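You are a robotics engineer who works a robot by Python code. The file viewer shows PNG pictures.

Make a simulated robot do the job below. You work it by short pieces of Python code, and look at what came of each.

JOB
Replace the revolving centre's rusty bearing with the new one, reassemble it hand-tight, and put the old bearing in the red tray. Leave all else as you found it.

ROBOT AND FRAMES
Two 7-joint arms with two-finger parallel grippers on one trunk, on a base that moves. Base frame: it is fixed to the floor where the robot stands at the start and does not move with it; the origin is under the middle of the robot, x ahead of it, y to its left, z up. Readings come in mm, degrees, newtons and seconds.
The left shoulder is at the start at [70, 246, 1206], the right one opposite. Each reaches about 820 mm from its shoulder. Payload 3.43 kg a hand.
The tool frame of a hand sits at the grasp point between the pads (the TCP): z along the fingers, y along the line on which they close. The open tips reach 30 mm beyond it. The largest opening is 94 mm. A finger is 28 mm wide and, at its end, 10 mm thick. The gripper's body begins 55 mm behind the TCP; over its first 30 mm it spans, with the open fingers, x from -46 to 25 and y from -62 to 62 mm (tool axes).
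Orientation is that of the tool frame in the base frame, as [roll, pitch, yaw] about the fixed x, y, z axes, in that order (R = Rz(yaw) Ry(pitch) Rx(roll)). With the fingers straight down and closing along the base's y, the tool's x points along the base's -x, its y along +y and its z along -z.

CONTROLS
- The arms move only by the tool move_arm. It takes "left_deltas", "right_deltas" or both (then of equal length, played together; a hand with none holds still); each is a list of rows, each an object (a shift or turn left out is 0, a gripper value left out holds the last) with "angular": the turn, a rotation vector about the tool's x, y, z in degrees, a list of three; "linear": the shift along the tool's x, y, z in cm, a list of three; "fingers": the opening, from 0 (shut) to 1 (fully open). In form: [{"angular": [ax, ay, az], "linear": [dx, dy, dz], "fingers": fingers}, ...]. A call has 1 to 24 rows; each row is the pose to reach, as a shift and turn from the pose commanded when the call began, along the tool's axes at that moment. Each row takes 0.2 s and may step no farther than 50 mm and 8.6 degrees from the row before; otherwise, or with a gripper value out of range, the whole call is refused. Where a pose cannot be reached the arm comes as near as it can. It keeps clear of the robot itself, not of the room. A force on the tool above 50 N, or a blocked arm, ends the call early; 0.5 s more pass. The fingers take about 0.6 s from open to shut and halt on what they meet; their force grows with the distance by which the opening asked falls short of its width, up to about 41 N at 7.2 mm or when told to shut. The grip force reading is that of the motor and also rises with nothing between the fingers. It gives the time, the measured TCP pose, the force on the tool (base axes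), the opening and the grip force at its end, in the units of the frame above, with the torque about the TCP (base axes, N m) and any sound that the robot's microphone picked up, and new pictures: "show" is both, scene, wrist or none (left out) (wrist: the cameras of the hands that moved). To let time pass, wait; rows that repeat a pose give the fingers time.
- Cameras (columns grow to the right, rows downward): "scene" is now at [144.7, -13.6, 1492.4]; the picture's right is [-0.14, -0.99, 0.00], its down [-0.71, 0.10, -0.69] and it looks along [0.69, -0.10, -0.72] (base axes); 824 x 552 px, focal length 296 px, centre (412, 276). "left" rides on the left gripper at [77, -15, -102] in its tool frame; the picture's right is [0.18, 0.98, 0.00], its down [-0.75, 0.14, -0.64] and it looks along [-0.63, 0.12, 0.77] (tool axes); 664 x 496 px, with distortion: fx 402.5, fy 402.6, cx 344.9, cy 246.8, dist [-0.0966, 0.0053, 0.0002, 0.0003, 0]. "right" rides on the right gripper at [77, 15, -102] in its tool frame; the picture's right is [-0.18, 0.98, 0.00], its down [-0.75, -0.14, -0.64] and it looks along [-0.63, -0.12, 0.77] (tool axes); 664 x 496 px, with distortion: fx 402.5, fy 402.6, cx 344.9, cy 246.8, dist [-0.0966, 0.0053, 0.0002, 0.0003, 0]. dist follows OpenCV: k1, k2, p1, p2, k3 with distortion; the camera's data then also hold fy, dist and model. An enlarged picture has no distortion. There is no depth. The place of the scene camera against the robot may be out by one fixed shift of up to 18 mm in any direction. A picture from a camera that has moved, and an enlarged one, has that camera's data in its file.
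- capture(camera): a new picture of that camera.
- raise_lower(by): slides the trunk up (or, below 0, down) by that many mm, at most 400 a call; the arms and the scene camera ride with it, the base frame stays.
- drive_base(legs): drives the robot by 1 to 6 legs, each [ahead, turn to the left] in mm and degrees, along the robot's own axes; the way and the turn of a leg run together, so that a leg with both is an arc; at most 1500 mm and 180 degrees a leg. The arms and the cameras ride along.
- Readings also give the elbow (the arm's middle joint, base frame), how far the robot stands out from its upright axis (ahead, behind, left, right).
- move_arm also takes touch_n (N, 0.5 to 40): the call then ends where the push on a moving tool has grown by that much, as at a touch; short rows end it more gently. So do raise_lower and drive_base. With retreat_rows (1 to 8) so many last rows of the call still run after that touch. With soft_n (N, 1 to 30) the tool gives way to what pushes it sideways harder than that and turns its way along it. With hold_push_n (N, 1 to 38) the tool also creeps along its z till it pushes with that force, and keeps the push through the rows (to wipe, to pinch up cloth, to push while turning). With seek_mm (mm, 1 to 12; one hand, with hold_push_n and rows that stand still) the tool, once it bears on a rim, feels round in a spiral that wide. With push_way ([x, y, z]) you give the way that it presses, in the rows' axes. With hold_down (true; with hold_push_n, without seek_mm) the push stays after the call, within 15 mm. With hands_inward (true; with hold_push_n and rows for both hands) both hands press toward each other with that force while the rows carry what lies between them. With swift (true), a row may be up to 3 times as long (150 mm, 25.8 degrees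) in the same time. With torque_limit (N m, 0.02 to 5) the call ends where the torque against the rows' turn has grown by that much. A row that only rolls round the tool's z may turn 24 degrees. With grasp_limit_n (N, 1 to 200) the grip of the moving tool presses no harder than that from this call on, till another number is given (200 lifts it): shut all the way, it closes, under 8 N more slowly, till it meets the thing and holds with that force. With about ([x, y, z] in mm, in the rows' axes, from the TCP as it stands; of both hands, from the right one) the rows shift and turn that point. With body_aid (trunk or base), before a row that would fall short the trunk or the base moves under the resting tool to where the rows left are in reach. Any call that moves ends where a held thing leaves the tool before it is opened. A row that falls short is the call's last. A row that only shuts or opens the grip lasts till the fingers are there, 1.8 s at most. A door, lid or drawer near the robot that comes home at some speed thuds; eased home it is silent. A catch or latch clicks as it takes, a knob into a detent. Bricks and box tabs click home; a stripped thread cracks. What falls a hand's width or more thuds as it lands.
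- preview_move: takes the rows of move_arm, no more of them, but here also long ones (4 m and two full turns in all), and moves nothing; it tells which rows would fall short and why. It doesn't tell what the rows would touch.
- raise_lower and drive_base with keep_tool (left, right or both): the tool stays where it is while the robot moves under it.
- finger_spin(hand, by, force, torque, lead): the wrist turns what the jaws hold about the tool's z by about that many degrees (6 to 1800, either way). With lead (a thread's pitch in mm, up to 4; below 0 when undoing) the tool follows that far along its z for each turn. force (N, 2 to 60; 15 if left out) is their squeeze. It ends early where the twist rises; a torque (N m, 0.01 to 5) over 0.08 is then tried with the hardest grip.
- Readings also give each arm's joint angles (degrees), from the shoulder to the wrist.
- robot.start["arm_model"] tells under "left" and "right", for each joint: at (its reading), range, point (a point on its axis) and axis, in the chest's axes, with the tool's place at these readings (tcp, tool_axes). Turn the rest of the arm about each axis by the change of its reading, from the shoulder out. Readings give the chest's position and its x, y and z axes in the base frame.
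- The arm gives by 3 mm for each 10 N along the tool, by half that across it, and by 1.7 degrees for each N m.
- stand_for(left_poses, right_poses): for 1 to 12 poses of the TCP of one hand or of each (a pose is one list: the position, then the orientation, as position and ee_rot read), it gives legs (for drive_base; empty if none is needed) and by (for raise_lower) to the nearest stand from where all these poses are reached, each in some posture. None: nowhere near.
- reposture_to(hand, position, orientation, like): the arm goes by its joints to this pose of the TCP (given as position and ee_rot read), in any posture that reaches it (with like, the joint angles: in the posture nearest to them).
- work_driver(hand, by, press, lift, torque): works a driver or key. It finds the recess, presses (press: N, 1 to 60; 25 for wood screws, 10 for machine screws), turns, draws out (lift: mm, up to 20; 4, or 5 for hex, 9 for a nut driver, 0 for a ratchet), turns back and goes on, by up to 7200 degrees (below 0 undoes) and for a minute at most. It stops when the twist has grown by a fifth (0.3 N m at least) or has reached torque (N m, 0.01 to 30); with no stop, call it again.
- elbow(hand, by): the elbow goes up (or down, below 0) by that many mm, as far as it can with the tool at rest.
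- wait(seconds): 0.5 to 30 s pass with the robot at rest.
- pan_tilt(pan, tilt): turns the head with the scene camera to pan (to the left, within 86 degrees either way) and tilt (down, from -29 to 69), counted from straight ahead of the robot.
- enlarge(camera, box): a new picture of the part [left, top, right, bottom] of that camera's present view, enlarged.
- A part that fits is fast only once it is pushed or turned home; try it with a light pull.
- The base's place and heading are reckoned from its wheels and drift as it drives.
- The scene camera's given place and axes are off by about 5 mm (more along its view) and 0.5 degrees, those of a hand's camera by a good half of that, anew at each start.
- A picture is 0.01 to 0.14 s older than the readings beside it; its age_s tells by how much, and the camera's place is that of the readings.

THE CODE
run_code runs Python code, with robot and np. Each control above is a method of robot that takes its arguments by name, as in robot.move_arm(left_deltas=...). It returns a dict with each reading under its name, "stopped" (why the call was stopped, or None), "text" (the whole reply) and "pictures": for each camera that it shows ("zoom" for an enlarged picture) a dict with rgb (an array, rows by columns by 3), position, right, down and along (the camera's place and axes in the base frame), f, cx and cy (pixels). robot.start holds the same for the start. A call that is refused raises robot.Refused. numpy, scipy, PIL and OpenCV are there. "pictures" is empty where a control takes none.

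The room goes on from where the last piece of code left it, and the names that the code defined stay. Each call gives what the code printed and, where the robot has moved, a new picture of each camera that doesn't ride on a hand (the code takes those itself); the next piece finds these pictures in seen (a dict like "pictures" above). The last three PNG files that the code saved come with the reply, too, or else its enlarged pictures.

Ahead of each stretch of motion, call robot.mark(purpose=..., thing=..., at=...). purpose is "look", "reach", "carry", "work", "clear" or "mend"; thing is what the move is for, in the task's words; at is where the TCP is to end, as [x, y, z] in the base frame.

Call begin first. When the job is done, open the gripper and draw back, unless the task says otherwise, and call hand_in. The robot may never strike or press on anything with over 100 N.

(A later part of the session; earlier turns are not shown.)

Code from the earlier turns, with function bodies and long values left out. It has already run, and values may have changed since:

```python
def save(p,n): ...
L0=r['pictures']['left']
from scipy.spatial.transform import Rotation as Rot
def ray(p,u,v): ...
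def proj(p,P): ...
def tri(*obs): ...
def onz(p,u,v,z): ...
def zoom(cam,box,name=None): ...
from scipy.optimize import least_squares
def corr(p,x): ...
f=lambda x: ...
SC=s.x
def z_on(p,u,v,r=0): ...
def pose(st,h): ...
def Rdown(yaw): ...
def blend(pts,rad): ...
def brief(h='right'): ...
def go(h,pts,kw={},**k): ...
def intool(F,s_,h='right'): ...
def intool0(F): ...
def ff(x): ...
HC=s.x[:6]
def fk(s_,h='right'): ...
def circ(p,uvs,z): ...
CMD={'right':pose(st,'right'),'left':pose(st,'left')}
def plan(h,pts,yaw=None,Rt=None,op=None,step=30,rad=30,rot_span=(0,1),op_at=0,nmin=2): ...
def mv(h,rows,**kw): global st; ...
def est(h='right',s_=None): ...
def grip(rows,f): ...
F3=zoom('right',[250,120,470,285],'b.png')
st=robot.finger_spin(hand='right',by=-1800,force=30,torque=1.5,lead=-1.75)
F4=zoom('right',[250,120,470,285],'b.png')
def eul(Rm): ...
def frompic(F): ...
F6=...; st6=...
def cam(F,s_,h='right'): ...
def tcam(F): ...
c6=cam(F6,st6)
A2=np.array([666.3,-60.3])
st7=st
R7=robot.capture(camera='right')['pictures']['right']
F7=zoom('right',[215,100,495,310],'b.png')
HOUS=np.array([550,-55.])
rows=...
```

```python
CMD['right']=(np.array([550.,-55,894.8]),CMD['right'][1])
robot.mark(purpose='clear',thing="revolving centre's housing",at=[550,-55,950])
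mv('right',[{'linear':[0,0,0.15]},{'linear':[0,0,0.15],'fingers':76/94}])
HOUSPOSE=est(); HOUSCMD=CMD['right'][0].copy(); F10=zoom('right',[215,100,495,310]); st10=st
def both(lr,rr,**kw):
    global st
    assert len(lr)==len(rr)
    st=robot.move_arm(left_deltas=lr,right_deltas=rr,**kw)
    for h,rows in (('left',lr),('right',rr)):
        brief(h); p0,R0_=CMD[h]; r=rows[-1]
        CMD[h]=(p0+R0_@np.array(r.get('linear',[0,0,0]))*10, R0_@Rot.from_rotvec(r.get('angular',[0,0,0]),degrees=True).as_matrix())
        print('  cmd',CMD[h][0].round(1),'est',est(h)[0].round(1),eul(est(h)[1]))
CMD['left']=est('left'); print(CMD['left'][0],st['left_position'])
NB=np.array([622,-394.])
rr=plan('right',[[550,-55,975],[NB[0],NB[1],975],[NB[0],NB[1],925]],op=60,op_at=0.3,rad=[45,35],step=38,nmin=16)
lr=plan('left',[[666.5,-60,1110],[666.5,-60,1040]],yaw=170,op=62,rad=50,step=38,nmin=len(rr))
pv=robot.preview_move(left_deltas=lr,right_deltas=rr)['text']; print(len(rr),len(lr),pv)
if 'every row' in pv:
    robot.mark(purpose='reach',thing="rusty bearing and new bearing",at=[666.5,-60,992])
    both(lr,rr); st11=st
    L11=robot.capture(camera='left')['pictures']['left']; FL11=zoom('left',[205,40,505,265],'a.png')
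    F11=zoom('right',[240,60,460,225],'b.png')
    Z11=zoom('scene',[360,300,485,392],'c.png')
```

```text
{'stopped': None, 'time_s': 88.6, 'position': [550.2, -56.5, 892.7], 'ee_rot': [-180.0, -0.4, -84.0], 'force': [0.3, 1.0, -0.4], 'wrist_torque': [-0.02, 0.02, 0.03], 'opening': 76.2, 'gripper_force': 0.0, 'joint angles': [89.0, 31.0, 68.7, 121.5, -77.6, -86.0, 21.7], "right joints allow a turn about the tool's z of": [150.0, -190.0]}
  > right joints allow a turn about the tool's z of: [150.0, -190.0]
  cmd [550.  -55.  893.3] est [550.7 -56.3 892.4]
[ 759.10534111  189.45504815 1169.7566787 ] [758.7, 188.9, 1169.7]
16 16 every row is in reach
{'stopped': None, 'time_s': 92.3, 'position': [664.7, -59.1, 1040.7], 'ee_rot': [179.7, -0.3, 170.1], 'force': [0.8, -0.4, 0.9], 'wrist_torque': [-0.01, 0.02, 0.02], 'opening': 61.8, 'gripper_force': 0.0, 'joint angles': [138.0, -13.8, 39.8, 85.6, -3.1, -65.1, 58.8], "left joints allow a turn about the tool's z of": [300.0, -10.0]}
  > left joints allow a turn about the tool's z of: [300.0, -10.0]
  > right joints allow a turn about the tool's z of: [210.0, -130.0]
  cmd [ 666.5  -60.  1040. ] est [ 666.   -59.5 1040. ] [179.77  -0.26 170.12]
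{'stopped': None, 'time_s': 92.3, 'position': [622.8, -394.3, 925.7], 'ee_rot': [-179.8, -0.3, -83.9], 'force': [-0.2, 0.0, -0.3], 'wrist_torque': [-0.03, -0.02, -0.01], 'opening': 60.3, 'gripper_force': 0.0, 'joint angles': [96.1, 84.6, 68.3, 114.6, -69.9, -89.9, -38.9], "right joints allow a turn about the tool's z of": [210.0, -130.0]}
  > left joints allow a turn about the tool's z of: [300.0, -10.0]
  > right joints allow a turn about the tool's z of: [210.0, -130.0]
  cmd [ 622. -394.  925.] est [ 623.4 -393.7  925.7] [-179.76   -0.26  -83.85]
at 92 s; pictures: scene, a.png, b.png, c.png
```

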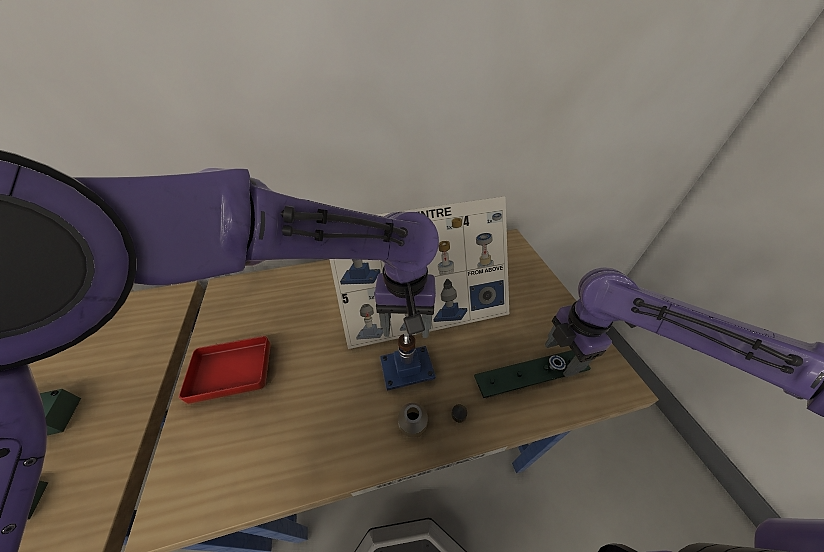

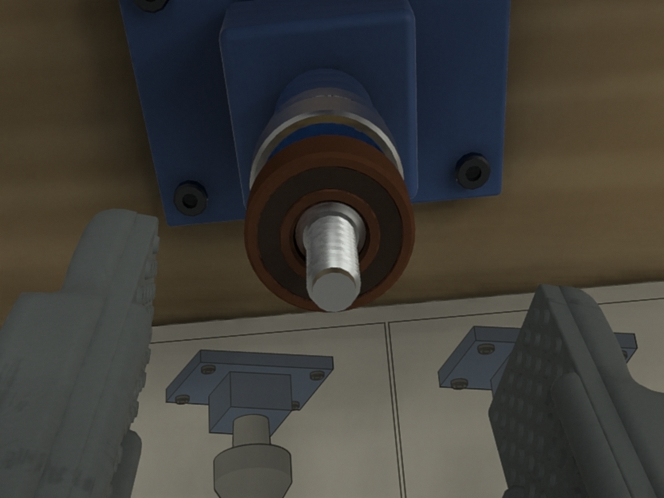

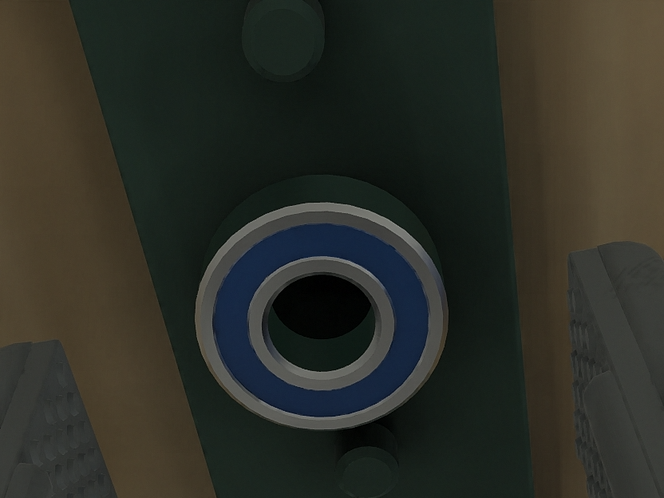

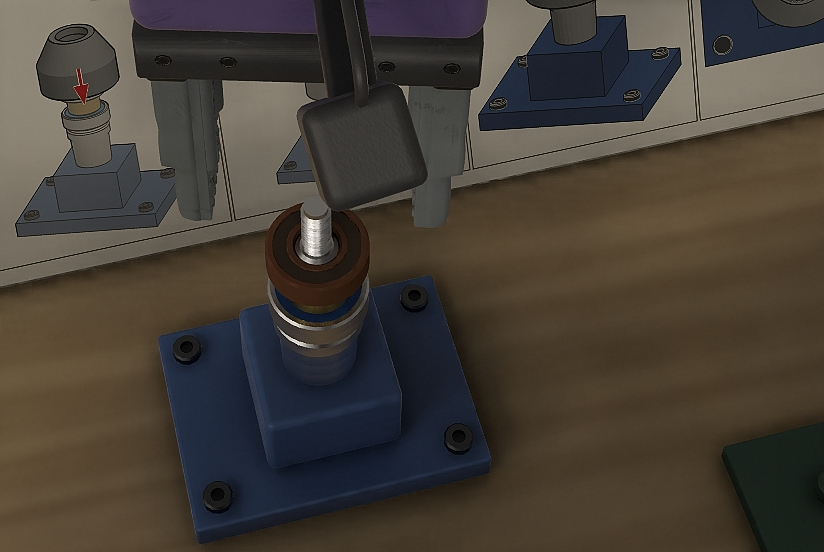

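```python
def intool_e(F,s_,h):
    p,Rm=est(h,s_); return {'position':Rm.T@(F['position']-p),**{k:Rm.T@F[k] for k in ('right','down','along')}}
TL=intool_e(FL11,st11,'left'); print(TL)
foL=[(FL11,61.8,1,-1,(158,217),1.5),(FL11,61.8,1,1,(540,285),1.5),(FL11,61.8,-1,1,(489,411),1.5),(L0,93.9,1,-1,(227,126),1),(L0,93.9,-1,-1,(226,191),2),(L0,93.9,1,1,(496,174),1),(L0,93.9,-1,1,(467,231),1)]
def ffl(x): return np.concatenate([(proj(corr({**F,**TL},x),[sx*14,sy*(o/2+1.06),30])-uv)/w for F,o,sx,sy,uv,w in foL]+[x[:3]/3,x[3:6]/0.3])
s=least_squares(ffl,np.zeros(6)); HL=s.x; print(HL.round(2),s.fun.round(1))
def camL(F,s_):
    q=corr({**F,**TL},HL); p,Rm=est('left',s_); q['position']=p+Rm@q['position']
    for k in ('right','down','along'): q[k]=Rm@q[k]
    return q
cl=camL(FL11,st11)
for zz in (996,998,1000): print('shaft',onz(cl,333,292,zz))
for zz in (970,973,976,979): print('old',zz,circ(cl,[(245,232),(415,228),(330,152),(300,305)],zz))
c11=cam(F11,st11)
for zz in (874,876,878,880): print('new',zz,circ(c11,[(195,322),(448,315),(320,202),(325,430)],zz),circ(c11,[(213,325),(429,320),(320,223),(325,417)],zz),circ(c11,[(266,325),(377,322),(321,275),(322,372)],zz))
q=corr(Z11,SC); AXs=np.array([668.25,-57.6])
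def z_s(p,u,v,r=0):
    o,d=ray(p,u,v); h=d[:2]/np.linalg.norm(d[:2]); t=((AXs-o[:2])@h-r)/np.linalg.norm(d[:2]); return (o+t*d).round(1)
print(z_s(q,315,208),z_s(q,265,243),z_s(q,370,241),z_s(q,319,291,20),z_s(q,320,306,20),z_s(q,320,329,20))
print('tray',[onz(corr(seen['scene'],SC),*uv,887) for uv in [(194,348),(269,336),(263,388),(177,402)]])
```

```text
{'position': array([  76.5954995 ,  -14.71221262, -100.30107757]), 'right': array([ 0.18273902,  0.98314185, -0.00102885]), 'down': array([-0.75498474,  0.13961945, -0.64082206]), 'along': array([-0.62986009,  0.11792547,  0.76779292])}
[-1.25 -3.92  1.87  0.19 -0.29 -0.02] [ 0.2 -0.6  0.9 -1.5 -0.3  2.   0.4  0.2  0.5  1.9 -1.7 -1.4 -0.5  0.8
 -0.4 -1.3  0.6  0.6 -1.  -0.1]
shaft [667.5 -59.7 996. ]
shaft [666.4 -59.8 998. ]
shaft [ 665.3  -59.9 1000. ]
old 970 (array([668.5 , -59.71]), np.float64(35.7), 0.08)
old 973 (array([667.09, -59.81]), np.float64(35.07), 0.08)
old 976 (array([665.67, -59.91]), np.float64(34.43), 0.08)
old 979 (array([664.26, -60.01]), np.float64(33.8), 0.08)
new 874 (array([ 624.56, -392.54]), np.float64(36.06), 0.02) (array([ 624.64, -392.25]), np.float64(30.82), 0.02) (array([ 624.54, -392.37]), np.float64(15.64), 0.12)
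new 876 (array([ 624.46, -393.6 ]), np.float64(35.58), 0.02) (array([ 624.55, -393.32]), np.float64(30.41), 0.02) (array([ 624.44, -393.43]), np.float64(15.43), 0.12)
new 878 (array([ 624.37, -394.67]), np.float64(35.11), 0.02) (array([ 624.45, -394.38]), np.float64(30.0), 0.02) (array([ 624.35, -394.5 ]), np.float64(15.23), 0.11)
new 880 (array([ 624.27, -395.73]), np.float64(34.63), 0.02) (array([ 624.35, -395.45]), np.float64(29.59), 0.02) (array([ 624.25, -395.56]), np.float64(15.02), 0.11)
[ 668.3  -57.2 1002.1] [669.3 -40.4 983.4] [665.3 -75.  983.2] [648.3 -55.7 984.5] [648.3 -55.9 975.1] [648.3 -55.8 960.3]
tray [array([777.7, 425. , 887. ]), array([786.5, 259.7, 887. ]), array([656.5, 248. , 887. ]), array([651.3, 414. , 887. ])]
at 92 s; pictures: none, as the robot has not moved
```

```python
CMD['left']=(CMD['left'][0],Rot.from_matrix([est('left')[1],CMD['left'][1]]).mean().as_matrix())
CMD['right']=(CMD['right'][0],Rot.from_matrix([est()[1],CMD['right'][1]]).mean([0.7,0.3]).as_matrix())
AL=np.array([666.9,-60.3]); NBc=np.array([623.2,-394.8])
lr=plan('left',[[AL[0],AL[1],995]],yaw=170,step=15,nmin=5)
rr=plan('right',[[NBc[0],NBc[1],899.3]],yaw=276,step=15,nmin=5)
both(grip(lr,0),grip(rr,0)); st12=st
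FL12=zoom('left',[225,100,485,295],'a.png'); F12=zoom('right',[250,120,470,285],'b.png')
```

```text
{'stopped': None, 'time_s': 95.0, 'position': [666.1, -60.0, 995.4], 'ee_rot': [-180.0, 0.3, 170.1], 'force': [-0.3, 0.9, 0.2], 'wrist_torque': [0.05, 0.03, 0.0], 'opening': 33.6, 'gripper_force': 41.0, 'joint angles': [132.3, -14.4, 39.1, 86.0, -10.0, -59.2, 60.0], "left joints allow a turn about the tool's z of": [280.0, -10.0]}
  > left joints allow a turn about the tool's z of: [280.0, -10.0]
  > right joints allow a turn about the tool's z of: [210.0, -130.0]
  cmd [666.9 -60.3 995. ] est [666.6 -59.9 995.2] [-179.99    0.21  170.08]
{'stopped': None, 'time_s': 95.0, 'position': [622.4, -396.6, 900.0], 'ee_rot': [-179.9, -0.2, -83.9], 'force': [-0.9, -0.5, -1.1], 'wrist_torque': [-0.02, 0.04, 0.02], 'opening': 33.4, 'gripper_force': 40.7, 'joint angles': [93.9, 83.1, 66.2, 112.6, -73.3, -84.7, -41.0], "right joints allow a turn about the tool's z of": [210.0, -130.0]}
  > left joints allow a turn about the tool's z of: [280.0, -10.0]
  > right joints allow a turn about the tool's z of: [210.0, -130.0]
  cmd [ 623.2 -394.8  899.3] est [ 623.6 -396.1  899.7] [-179.83   -0.23  -83.81]
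at 95 s; pictures: scene, a.png, b.png
```

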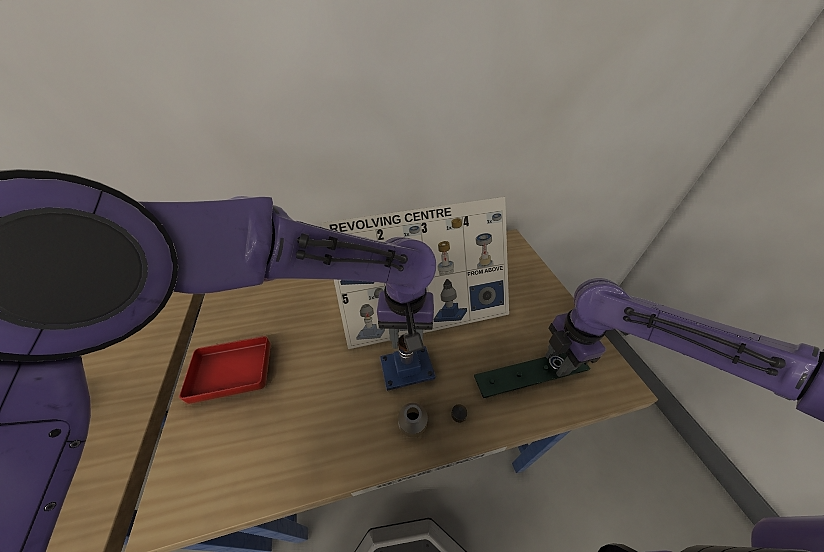

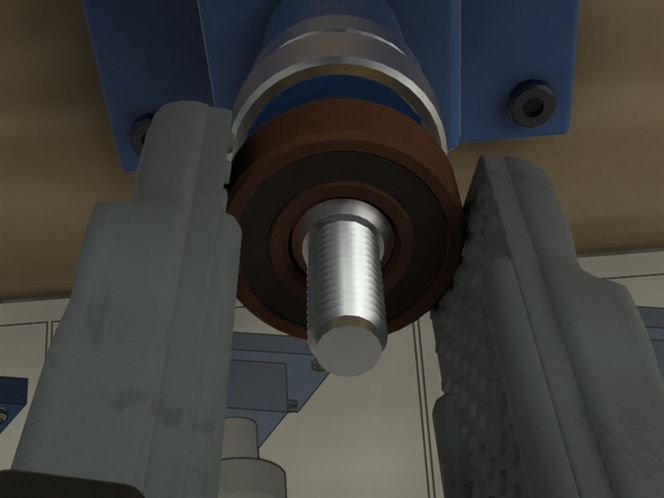

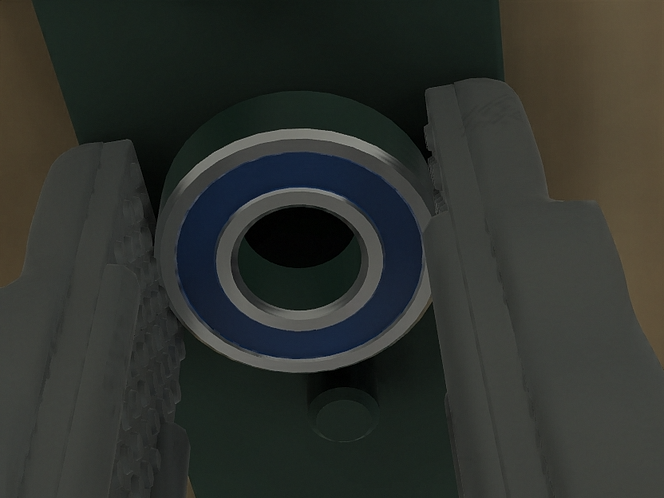

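```python
for zz in (20,21,22,23): print(zz,circ(tcam(F12),[(176,262),(423,255),(298,153),(303,359)],zz))
TR=np.array([716,334.])
robot.mark(purpose='carry',thing="rusty bearing",at=[TR[0],TR[1],894])
mv('left',plan('left',[[AL[0],AL[1],1010]],step=5),touch_n=20)
if st['stopped'] is None and st['left_opening']>30:
    FL13=zoom('left',[225,100,485,295],'a.png')
    lr=plan('left',[[AL[0],AL[1],1068],[TR[0],TR[1],1030],[TR[0],TR[1],905]],rad=[28,80],step=38,nmin=20,yaw=175,rot_span=(0.2,0.8))
    rr=plan('right',[[NBc[0],NBc[1],1050],[666.2,-61.3,1068],[666.2,-61.3,1038]],rad=[110,22],step=38,nmin=len(lr))
    pv=robot.preview_move(left_deltas=lr,right_deltas=rr)['text']; print(len(rr),len(lr),pv)
    if 'every row' in pv:
        robot.mark(purpose='carry',thing="rusty bearing and new bearing",at=[TR[0],TR[1],894])
        both(lr,rr); st14=st
        save(robot.capture(camera='left')['pictures']['left'],'a.png'); F14=zoom('right',[250,120,470,285],'b.png'); Z14=zoom('scene',[360,300,485,392],'c.png')
```

```text
20 (array([-0.59,  0.27]), np.float64(29.48), 0.01)
21 (array([-1.25,  0.16]), np.float64(29.73), 0.01)
22 (array([-1.92,  0.04]), np.float64(29.98), 0.01)
23 (array([-2.58, -0.07]), np.float64(30.23), 0.01)
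{'stopped': None, 'time_s': 96.3, 'position': [667.4, -59.8, 1010.3], 'ee_rot': [-179.9, 0.3, 170.0], 'force': [0.1, -0.8, 0.8], 'wrist_torque': [0.0, -0.02, 0.02], 'opening': 33.6, 'gripper_force': 40.9, 'joint angles': [133.7, -13.7, 39.9, 85.9, -8.9, -61.0, 60.3], "left joints allow a turn about the tool's z of": [300.0, -10.0]}
  > left joints allow a turn about the tool's z of: [300.0, -10.0]
  cmd [ 666.9  -60.3 1010. ] est [ 667.6  -60.4 1009.7]
20 20 every row is in reach
{'stopped': None, 'time_s': 100.8, 'position': [716.9, 332.3, 903.3], 'ee_rot': [-179.9, 0.0, 174.9], 'force': [-0.1, -1.0, -0.6], 'wrist_torque': [0.0, 0.0, 0.0], 'opening': 33.6, 'gripper_force': 40.6, 'joint angles': [127.0, 31.8, 11.9, 95.4, -34.6, -47.0, 27.3], "left joints allow a turn about the tool's z of": [220.0, -210.0]}
  > left joints allow a turn about the tool's z of: [220.0, -210.0]
  > right joints allow a turn about the tool's z of: [230.0, -210.0]
  cmd [716. 334. 905.] est [716.8 332.9 903. ] [-1.7988e+02  1.0000e-02  1.7494e+02]
{'stopped': None, 'time_s': 100.8, 'position': [666.1, -61.7, 1038.4], 'ee_rot': [-180.0, 0.0, -83.9], 'force': [0.4, 0.3, 0.1], 'wrist_torque': [0.03, -0.02, 0.0], 'opening': 33.4, 'gripper_force': 41.4, 'joint angles': [103.6, 30.4, 78.5, 103.5, -49.0, -99.6, 5.8], "right joints allow a turn about the tool's z of": [230.0, -210.0]}
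  > left joints allow a turn about the tool's z of: [220.0, -210.0]
  > right joints allow a turn about the tool's z of: [230.0, -210.0]
  cmd [ 666.2  -61.3 1038. ] est [ 666.9  -61.7 1038.2] [-1.7995e+02  8.0000e-02 -8.3890e+01]
at 101 s; pictures: scene, a.png, b.png, c.png
```

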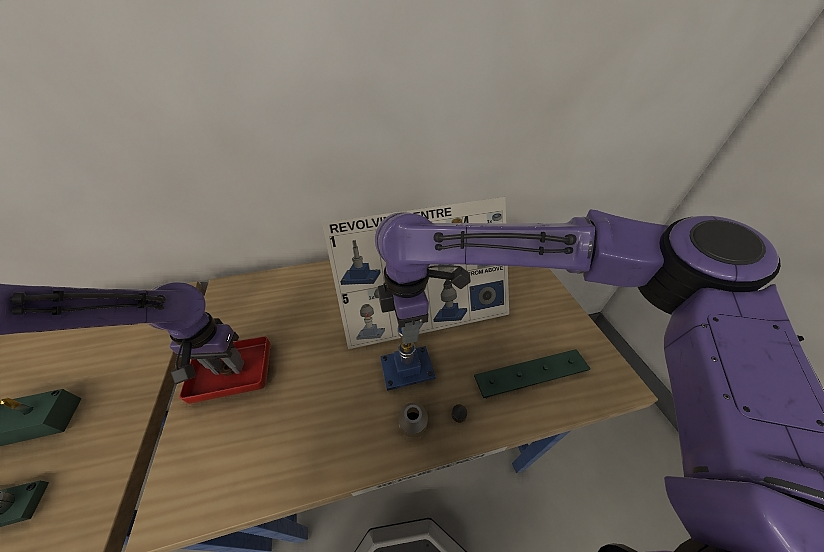

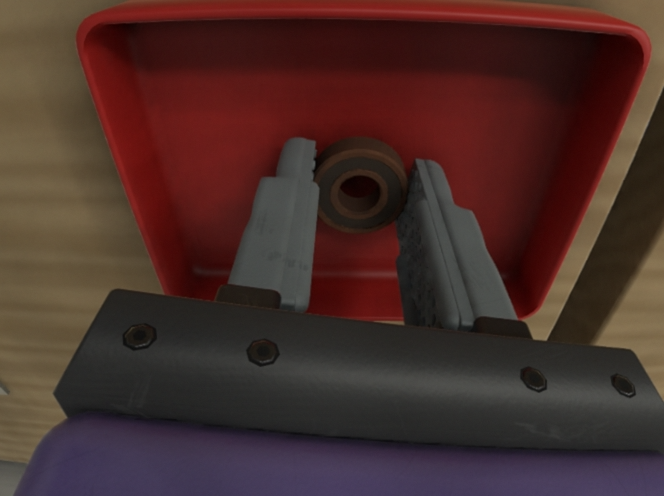

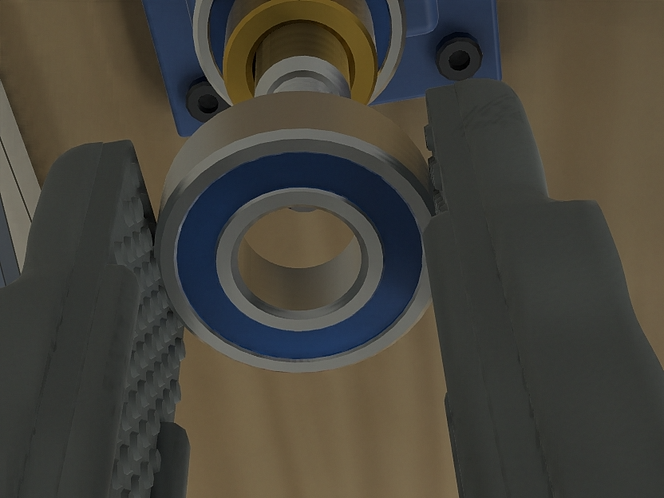

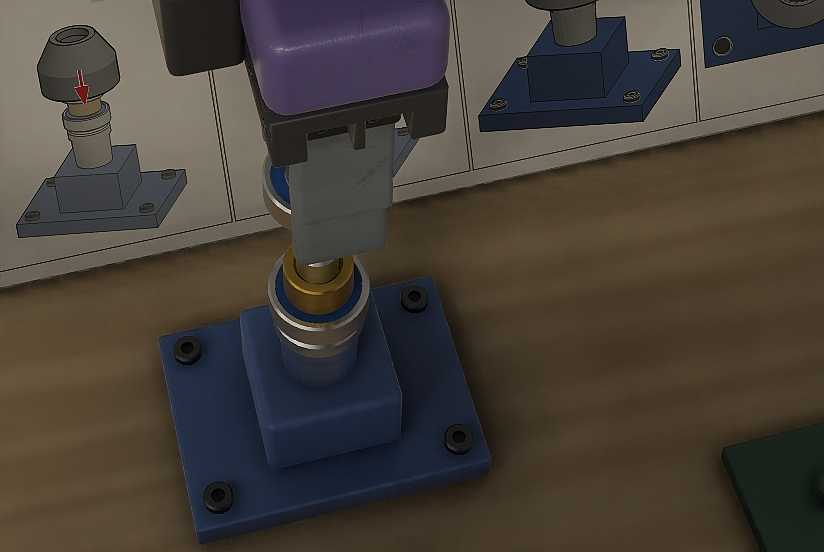

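```python
robot.mark(purpose='carry',thing="rusty bearing",at=[TR[0],TR[1],894])
mv('left',plan('left',[[TR[0],TR[1],888]],step=2.5),touch_n=3)
if st['stopped']:
    CMD['left']=(np.array([TR[0],TR[1],est('left')[0][2]]),CMD['left'][1])
    robot.mark(purpose='clear',thing="rusty bearing",at=[640,300,1080])
    rows=[{'fingers':55/94}]+plan('left',[[TR[0],TR[1],985],[640,300,1080]],rad=50,step=32)
    mv('left',rows)
F15=zoom('right',[270,90,420,202],'a.png'); z=zoom('scene',[170,325,280,410],'b.png')
for zz in (39,40,41): print('shaft far edge',onz(tcam(F14),301,212,zz))
print('shaft top dia',circ(cam(F7,st7),[(286,483),(356,481),(321,456)],998))
for zz in (74,75,76): print('spacer',circ(tcam(F14),[(223,70),(377,62),(262,5),(340,5)],zz))
```

```text
{'stopped': "stopped in row 7 (left hand): the force on the tool changed by as much as was asked; the commanded pose now lies on the row's line, as far along as the tool got", 'time_s': 102.7, 'position': [716.7, 334.4, 895.9], 'ee_rot': [-179.9, 0.0, 174.9], 'force': [0.3, -0.8, 1.1], 'wrist_torque': [0.0, -0.01, -0.01], 'opening': 33.6, 'gripper_force': 40.6, 'joint angles': [125.5, 31.6, 12.0, 94.6, -34.8, -46.1, 26.8], "left joints allow a turn about the tool's z of": [220.0, -210.0]}
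  > left joints allow a turn about the tool's z of: [220.0, -210.0]
  > stopped in row 7 (left hand): the force on the tool changed by as much as was asked; the commanded pose now lies on the row's line, as far along as the tool got
  cmd [716. 334. 888.] est [716.8 334.3 894.8]
{'stopped': None, 'time_s': 105.4, 'position': [637.6, 300.2, 1080.8], 'ee_rot': [-179.9, 0.1, 174.9], 'force': [-0.6, 0.1, -0.3], 'wrist_torque': [-0.01, 0.0, 0.04], 'opening': 54.6, 'gripper_force': 0.1, 'joint angles': [165.1, 32.4, 6.2, 118.1, -23.0, -65.5, 36.5], "left joints allow a turn about the tool's z of": [240.0, -190.0]}
  > left joints allow a turn about the tool's z of: [240.0, -190.0]
  cmd [ 640.  300. 1080.] est [ 638.6  300.  1079.6]
shaft far edge [-5.2 -0.3 39. ]
shaft far edge [-5.8 -0.4 40. ]
shaft far edge [-6.4 -0.5 41. ]
shaft top dia (array([665.99, -59.54]), np.float64(8.05), 0.0)
spacer (array([-1.28,  0.38]), np.float64(23.85), 0.03)
spacer (array([-1.74,  0.3 ]), np.float64(23.99), 0.03)
spacer (array([-2.2 ,  0.22]), np.float64(24.13), 0.03)
at 105 s; pictures: scene, a.png, b.png
```

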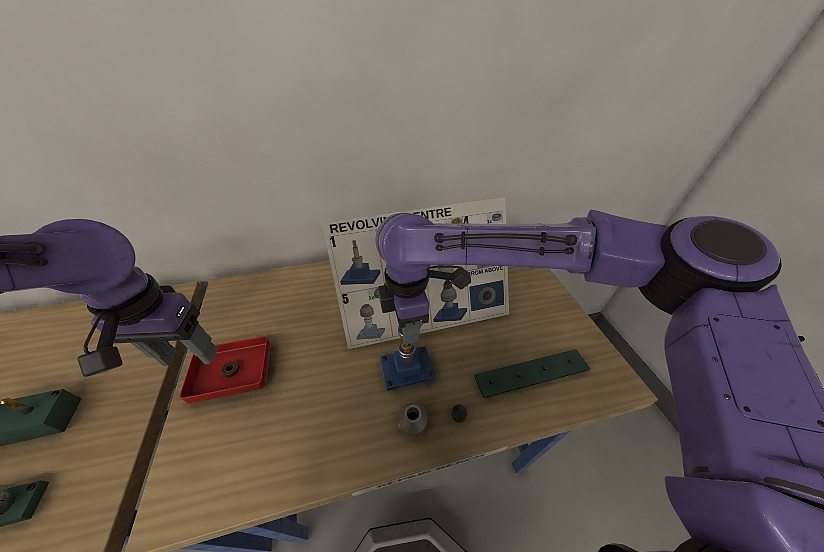

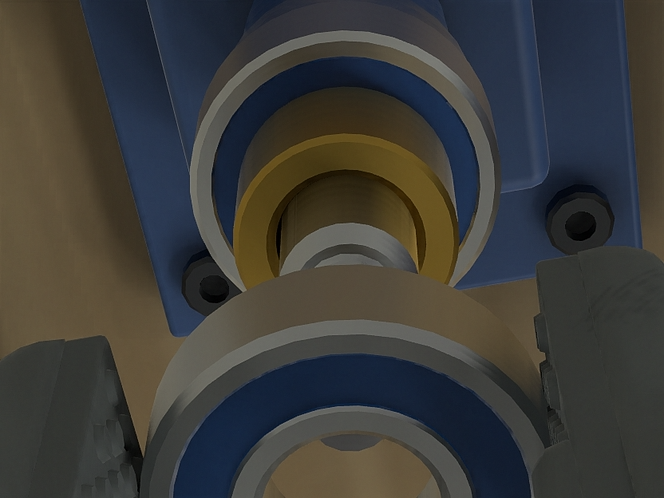

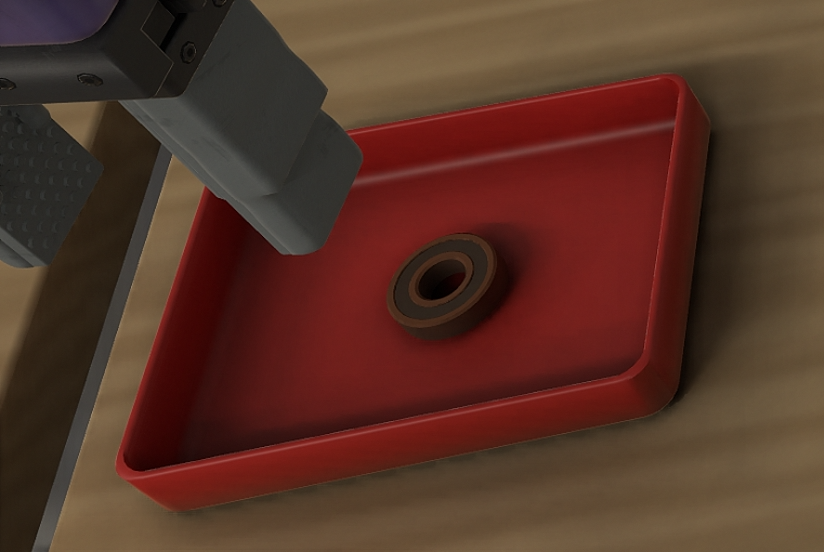

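```python
robot.mark(purpose='carry',thing="new bearing",at=[666.6,-61.7,996])
B=np.array([666.6,-61.6])
mv('right',plan('right',[[B[0],B[1],1030],[B[0],B[1],992.5]],step=5,rad=3),touch_n=10)
st16=st; F16=zoom('right',[250,120,470,285],'a.png'); Z16=zoom('scene',[360,300,485,392],'b.png')
```

```text
{'stopped': None, 'time_s': 108.1, 'position': [665.4, -61.3, 996.3], 'ee_rot': [-179.7, 0.1, -83.9], 'force': [0.3, 1.7, 7.5], 'wrist_torque': [-0.01, 0.02, 0.0], 'opening': 33.4, 'gripper_force': 40.7, 'joint angles': [98.9, 30.2, 76.8, 103.6, -55.8, -95.4, 4.7], "right joints allow a turn about the tool's z of": [230.0, -190.0]}
  > right joints allow a turn about the tool's z of: [230.0, -190.0]
  cmd [666.6 -61.6 992.5] est [666.6 -61.8 995.6]
at 108 s; pictures: scene, a.png, b.png
```

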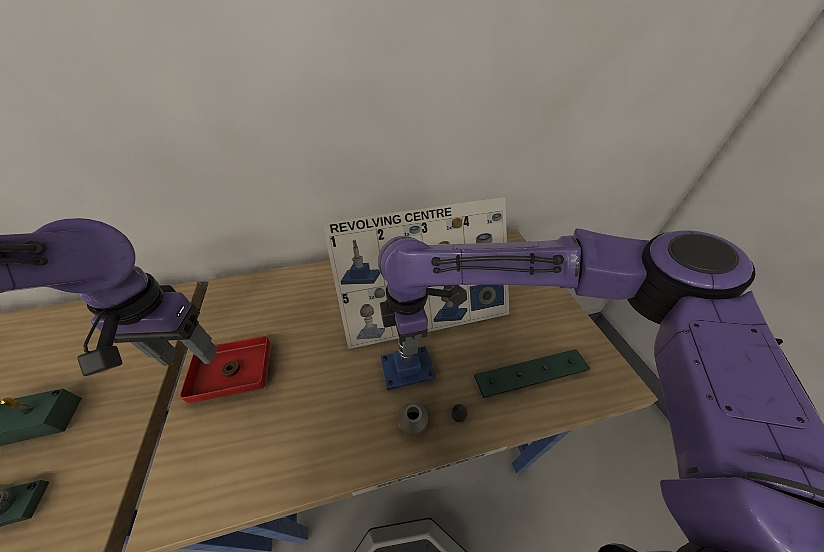

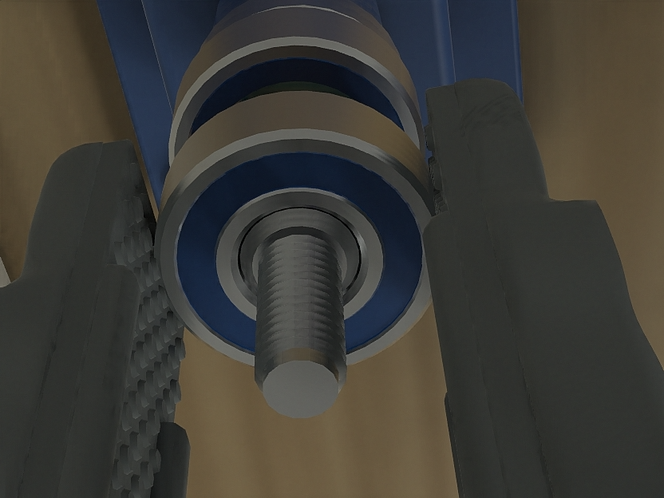

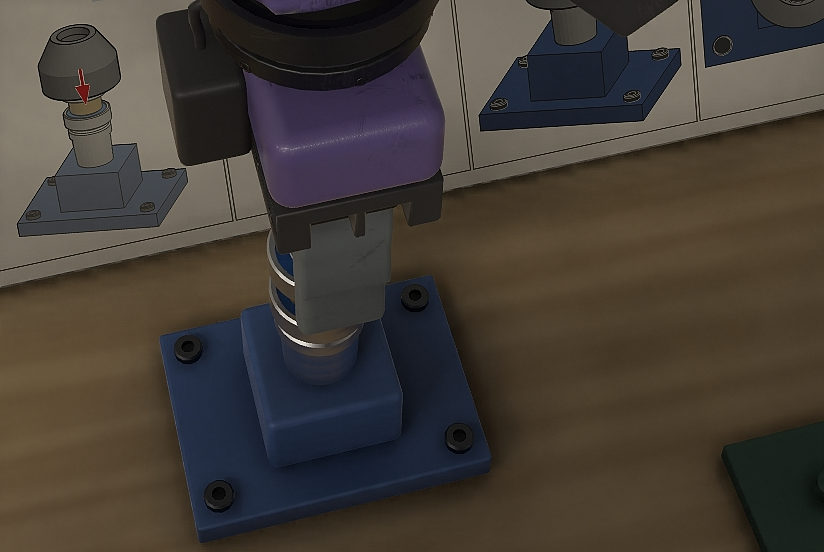

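```python
robot.mark(purpose='clear',thing="new bearing",at=[B[0],B[1],1045])
mv('right',[{'linear':[0,0,-0.25],'fingers':76/94}])
F17=zoom('right',[250,120,470,285],'a.png')
robot.mark(purpose='reach',thing="revolving centre's housing",at=HOUSCMD.tolist())
rows=plan('right',[[B[0],B[1],1068],[550,-55,1050],[550,-55,893.3]],step=30,rad=[30,55])
mv('right',rows); st18=st
F18=zoom('right',[215,100,495,310],'b.png'); save(F10,'c.png')
```

```text
{'stopped': None, 'time_s': 109.1, 'position': [667.4, -62.8, 994.8], 'ee_rot': [-179.7, 0.0, -84.0], 'force': [-0.5, -0.5, 0.9], 'wrist_torque': [-0.01, 0.03, 0.02], 'opening': 76.0, 'gripper_force': 0.1, 'joint angles': [99.0, 30.3, 76.6, 103.7, -55.8, -95.4, 4.7], "right joints allow a turn about the tool's z of": [230.0, -190.0]}
  > right joints allow a turn about the tool's z of: [230.0, -190.0]
  cmd [666.6 -61.6 995. ] est [667.2 -63.1 994.6]
{'stopped': None, 'time_s': 112.4, 'position': [551.3, -57.1, 892.6], 'ee_rot': [-179.8, 0.0, -84.0], 'force': [0.1, 0.8, 0.4], 'wrist_torque': [0.01, -0.01, -0.03], 'opening': 76.0, 'gripper_force': 0.0, 'joint angles': [90.5, 30.8, 67.3, 121.8, -77.7, -84.1, 21.1], "right joints allow a turn about the tool's z of": [200.0, -190.0]}
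  > right joints allow a turn about the tool's z of: [200.0, -190.0]
  cmd [550.  -55.  893.3] est [550.7 -56.5 892.5]
at 112 s; pictures: scene, a.png, b.png, c.png
```

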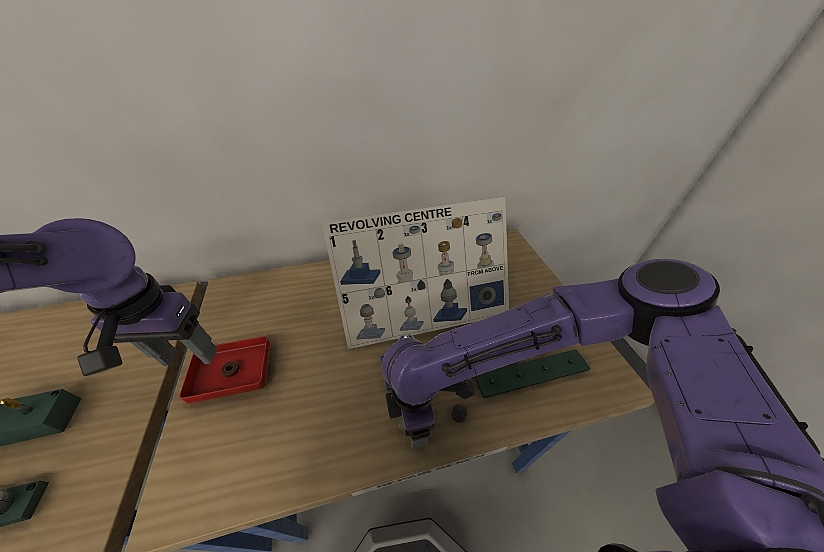

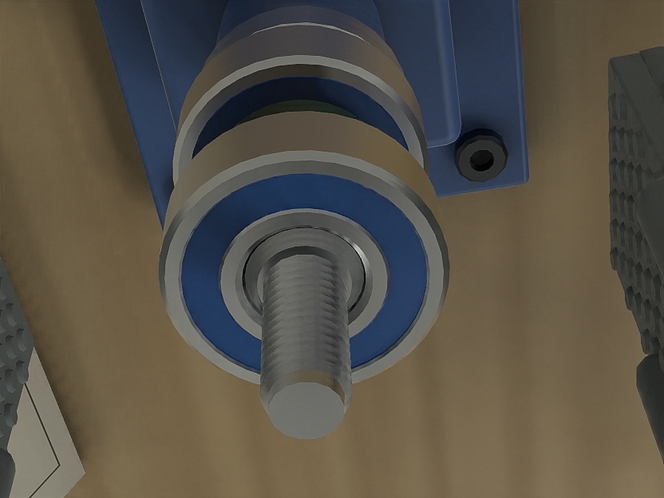

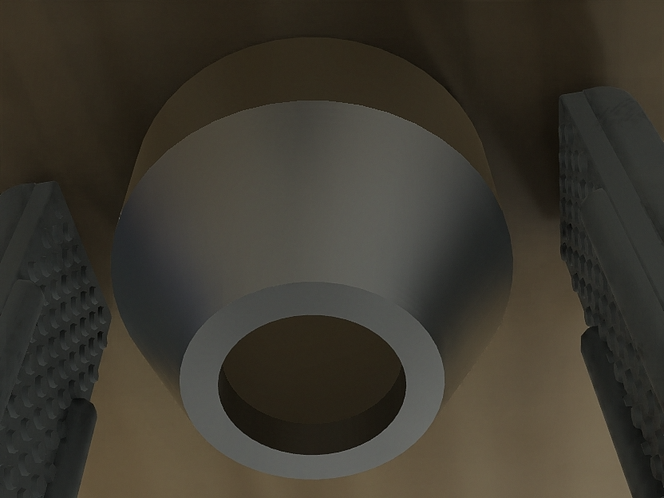

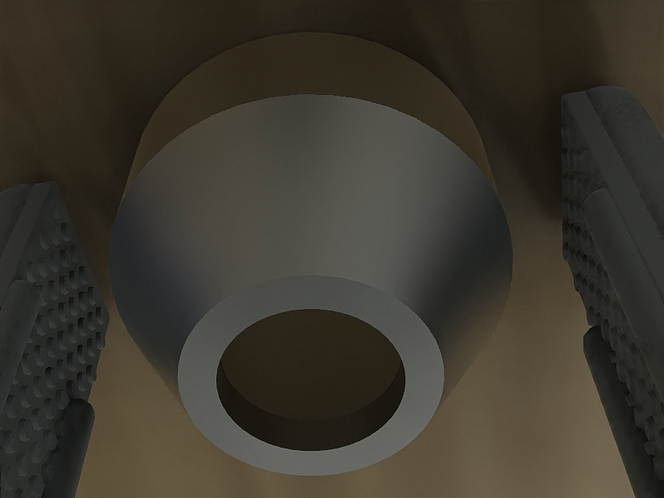

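```python
mv('right',[{'fingers':0}])
F19=zoom('right',[215,100,495,310],'a.png')
if st['right_opening']>55:
    robot.mark(purpose='carry',thing="revolving centre's housing",at=[666.3,-60.8,972])
    rows=plan('right',[[550,-55,1058],[666.0,-60.6,1068],[666.0,-60.6,1030]],step=28,rad=[55,22])
    mv('right',rows); st20=st
    F20=zoom('right',[215,60,495,310],'b.png'); Z20=zoom('scene',[360,300,485,392],'c.png'); print(eul(est()[1]))
```

```text
{'stopped': None, 'time_s': 113.4, 'position': [551.0, -56.8, 892.6], 'ee_rot': [-179.6, 0.0, -84.0], 'force': [-0.3, -0.6, 0.7], 'mean force': [-0.06, -0.11, 0.05], 'wrist_torque': [0.1, -0.08, 0.0], 'opening': 57.2, 'gripper_force': 41.0, 'joint angles': [90.6, 30.7, 67.2, 121.9, -77.9, -84.0, 21.3], "right joints allow a turn about the tool's z of": [200.0, -190.0]}
  > right joints allow a turn about the tool's z of: [200.0, -190.0]
  cmd [550.  -55.  893.3] est [550.3 -56.1 892.5]
{'stopped': None, 'time_s': 116.8, 'position': [666.5, -62.2, 1028.5], 'ee_rot': [-179.7, 0.0, -84.0], 'force': [-0.4, 0.2, -3.7], 'wrist_torque': [0.0, -0.01, -0.01], 'opening': 57.2, 'gripper_force': 40.7, 'joint angles': [103.6, 30.1, 77.1, 103.7, -50.3, -97.9, 5.3], "right joints allow a turn about the tool's z of": [230.0, -210.0]}
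  > right joints allow a turn about the tool's z of: [230.0, -210.0]
  cmd [ 666.   -60.6 1030. ] est [ 666.7  -61.7 1028.7]
[-1.7973e+02 -8.0000e-02 -8.3910e+01]
at 117 s; pictures: scene, a.png, b.png, c.png
```

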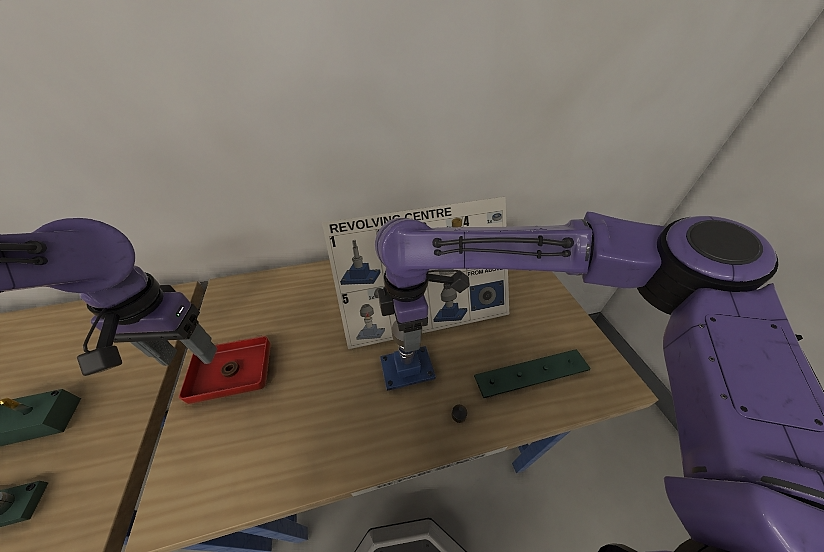

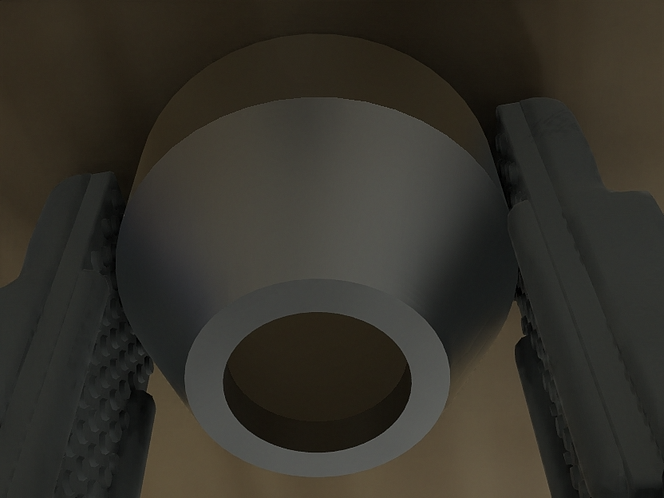

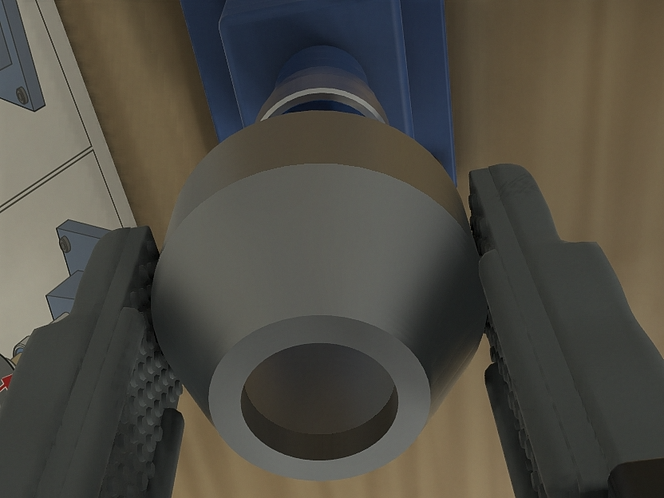

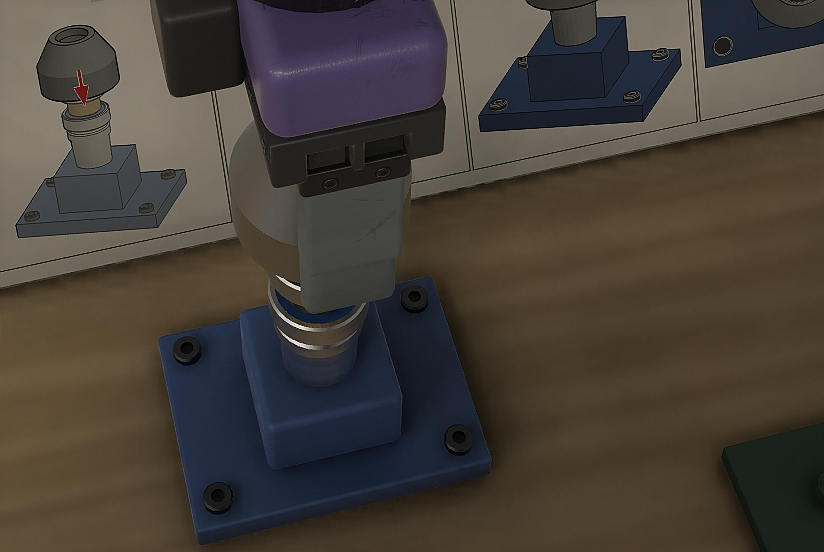

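```python
F21=zoom('right',[290,70,400,152],'a.png')
for zz in (-9,-10,-11): print('hous',zz,circ(tcam(F19),[(185,383),(450,380),(317,279),(318,477)],zz),circ(tcam(F7),[(187,378),(451,375),(319,273),(250,455)],zz))
print('lower brg F15',circ(tcam(F15),[(190,190),(502,180),(343,30)],1038.2-951), onz(tcam(F15),343,30,1038.2-951),onz(tcam(F15),343,56,1038.2-951.5))
print('F20',onz(tcam(F20),322,88,1028.7-951),onz(tcam(F20),322,100,1028.7-951.5))
```

```text
hous -9 (array([-1.63, -0.07]), np.float64(34.45), 0.01) (array([-0.5 ,  0.35]), np.float64(33.96), 0.07)
hous -10 (array([-0.74,  0.09]), np.float64(34.06), 0.01) (array([0.38, 0.5 ]), np.float64(33.58), 0.07)
hous -11 (array([0.15, 0.25]), np.float64(33.68), 0.01) (array([1.26, 0.65]), np.float64(33.21), 0.07)
lower brg F15 (array([-1.7 , -0.47]), np.float64(34.94), 0.0) [15.5  2.3 87.2] [13.   1.9 86.7]
F20 [16.5  3.8 77.7] [14.   3.4 77.2]
at 117 s; pictures: a.png
```

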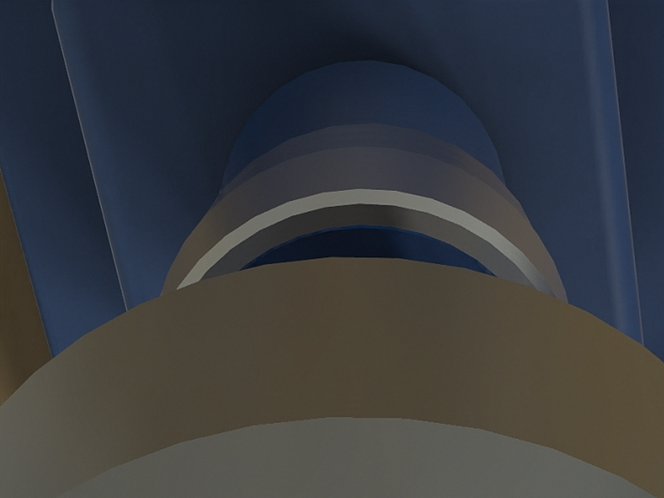

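```python
c=circ(tcam(F21),[(176,289),(362,189),(556,298),(250,224),(470,220)],1028.7-951); print(c)
H=np.array([665.9,-60.4])
mv('right',plan('right',[[H[0],H[1],1022],[H[0],H[1],969]],step=5,rad=3),touch_n=12)
st22=st; F22=zoom('right',[215,100,495,310],'a.png'); Z22=zoom('scene',[360,300,485,392],'b.png')
```

```text
(array([-0.92,  0.67]), np.float64(35.06), 0.14)
{'stopped': None, 'time_s': 120.4, 'position': [665.6, -62.1, 971.0], 'ee_rot': [-179.6, 0.1, -84.1], 'force': [0.2, 1.5, 2.1], 'wrist_torque': [0.06, 0.0, 0.0], 'opening': 57.2, 'gripper_force': 40.8, 'joint angles': [96.2, 29.6, 75.7, 103.1, -59.8, -92.9, 4.2], "right joints allow a turn about the tool's z of": [230.0, -190.0]}
  > right joints allow a turn about the tool's z of: [230.0, -190.0]
  cmd [665.9 -60.4 969. ] est [666.4 -61.3 970.2]
at 120 s; pictures: scene, a.png, b.png
```

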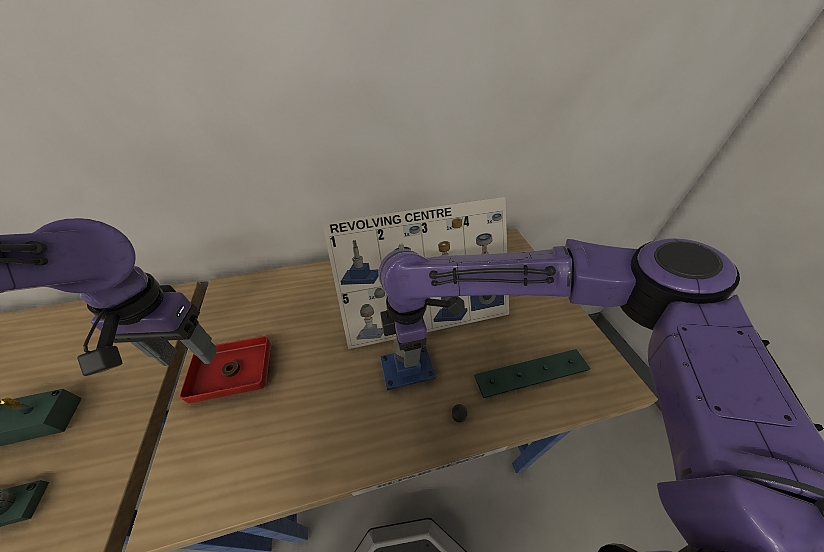

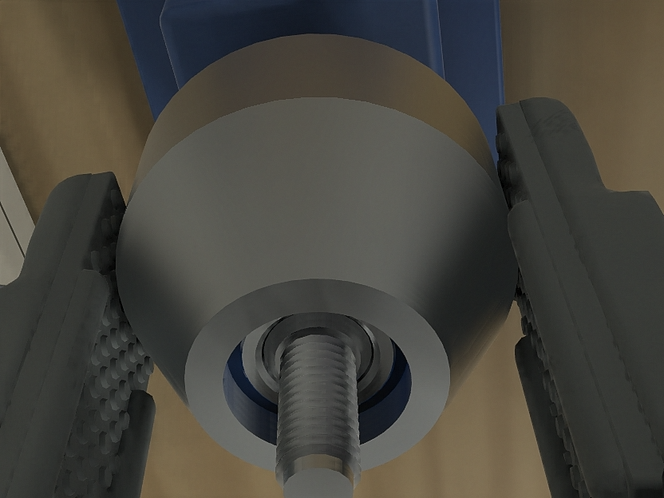

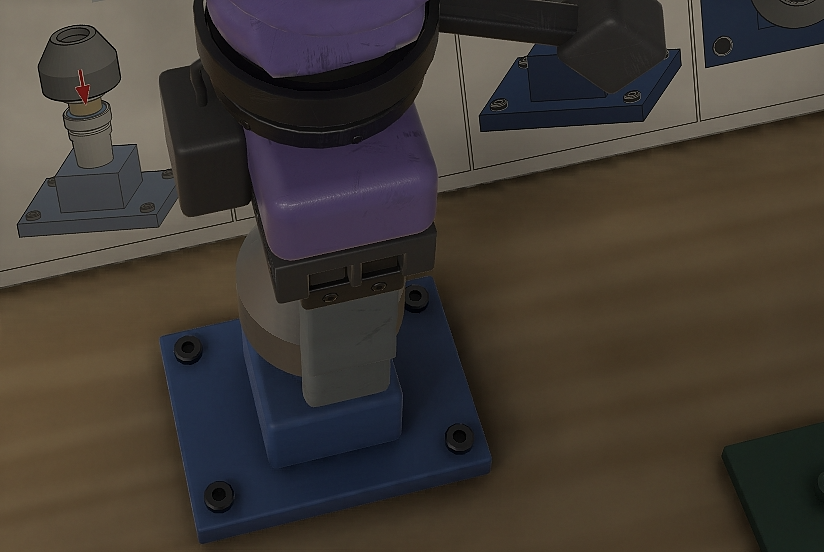

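```python
robot.mark(purpose='clear',thing="revolving centre's housing",at=[H[0],H[1],1045])
mv('right',[{'linear':[0,0,-0.1],'fingers':76/94}])
robot.mark(purpose='reach',thing="revolving centre's tip",at=[550.3,-150,893])
CMD['right']=(CMD['right'][0],Rot.from_matrix([est()[1],CMD['right'][1]]).mean().as_matrix())
rows=plan('right',[[H[0],H[1],1068],[550.3,-150,1040],[550.3,-150,893]],yaw=5,op=50,op_at=0.35,step=28,rad=[30,60],rot_span=(0.1,0.85))
pv=robot.preview_move(right_deltas=rows)['text']; print(len(rows),pv)
if 'every row' in pv:
    mv('right',rows); st23=st; print(eul(est()[1]))
    F23=zoom('right',[250,120,470,285],'a.png'); Z23=zoom('scene',[360,322,465,392],'b.png')
```

```text
{'stopped': None, 'time_s': 121.2, 'position': [667.0, -61.7, 969.4], 'ee_rot': [-179.6, 0.1, -84.1], 'force': [0.7, -1.0, -0.2], 'wrist_torque': [0.02, -0.01, 0.02], 'opening': 76.3, 'gripper_force': 0.0, 'joint angles': [96.1, 29.6, 75.6, 103.1, -60.0, -92.7, 4.2], "right joints allow a turn about the tool's z of": [230.0, -190.0]}
  > right joints allow a turn about the tool's z of: [230.0, -190.0]
  cmd [665.9 -60.4 970. ] est [666.9 -61.1 968.8]
19 every row is in reach
{'stopped': None, 'time_s': 125.5, 'position': [549.5, -152.5, 892.8], 'ee_rot': [180.0, 0.3, 4.9], 'force': [0.6, 0.4, 0.1], 'wrist_torque': [-0.01, 0.01, -0.02], 'opening': 50.3, 'gripper_force': 0.0, 'joint angles': [73.5, 54.9, 82.3, 130.4, -81.6, -96.4, -77.7], "right joints allow a turn about the tool's z of": [250.0, -90.0]}
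  > right joints allow a turn about the tool's z of: [250.0, -90.0]
  cmd [ 550.3 -150.   893. ] est [ 549.7 -151.6  892.8]
[-179.96    0.35    4.85]
at 126 s; pictures: scene, a.png, b.png
```

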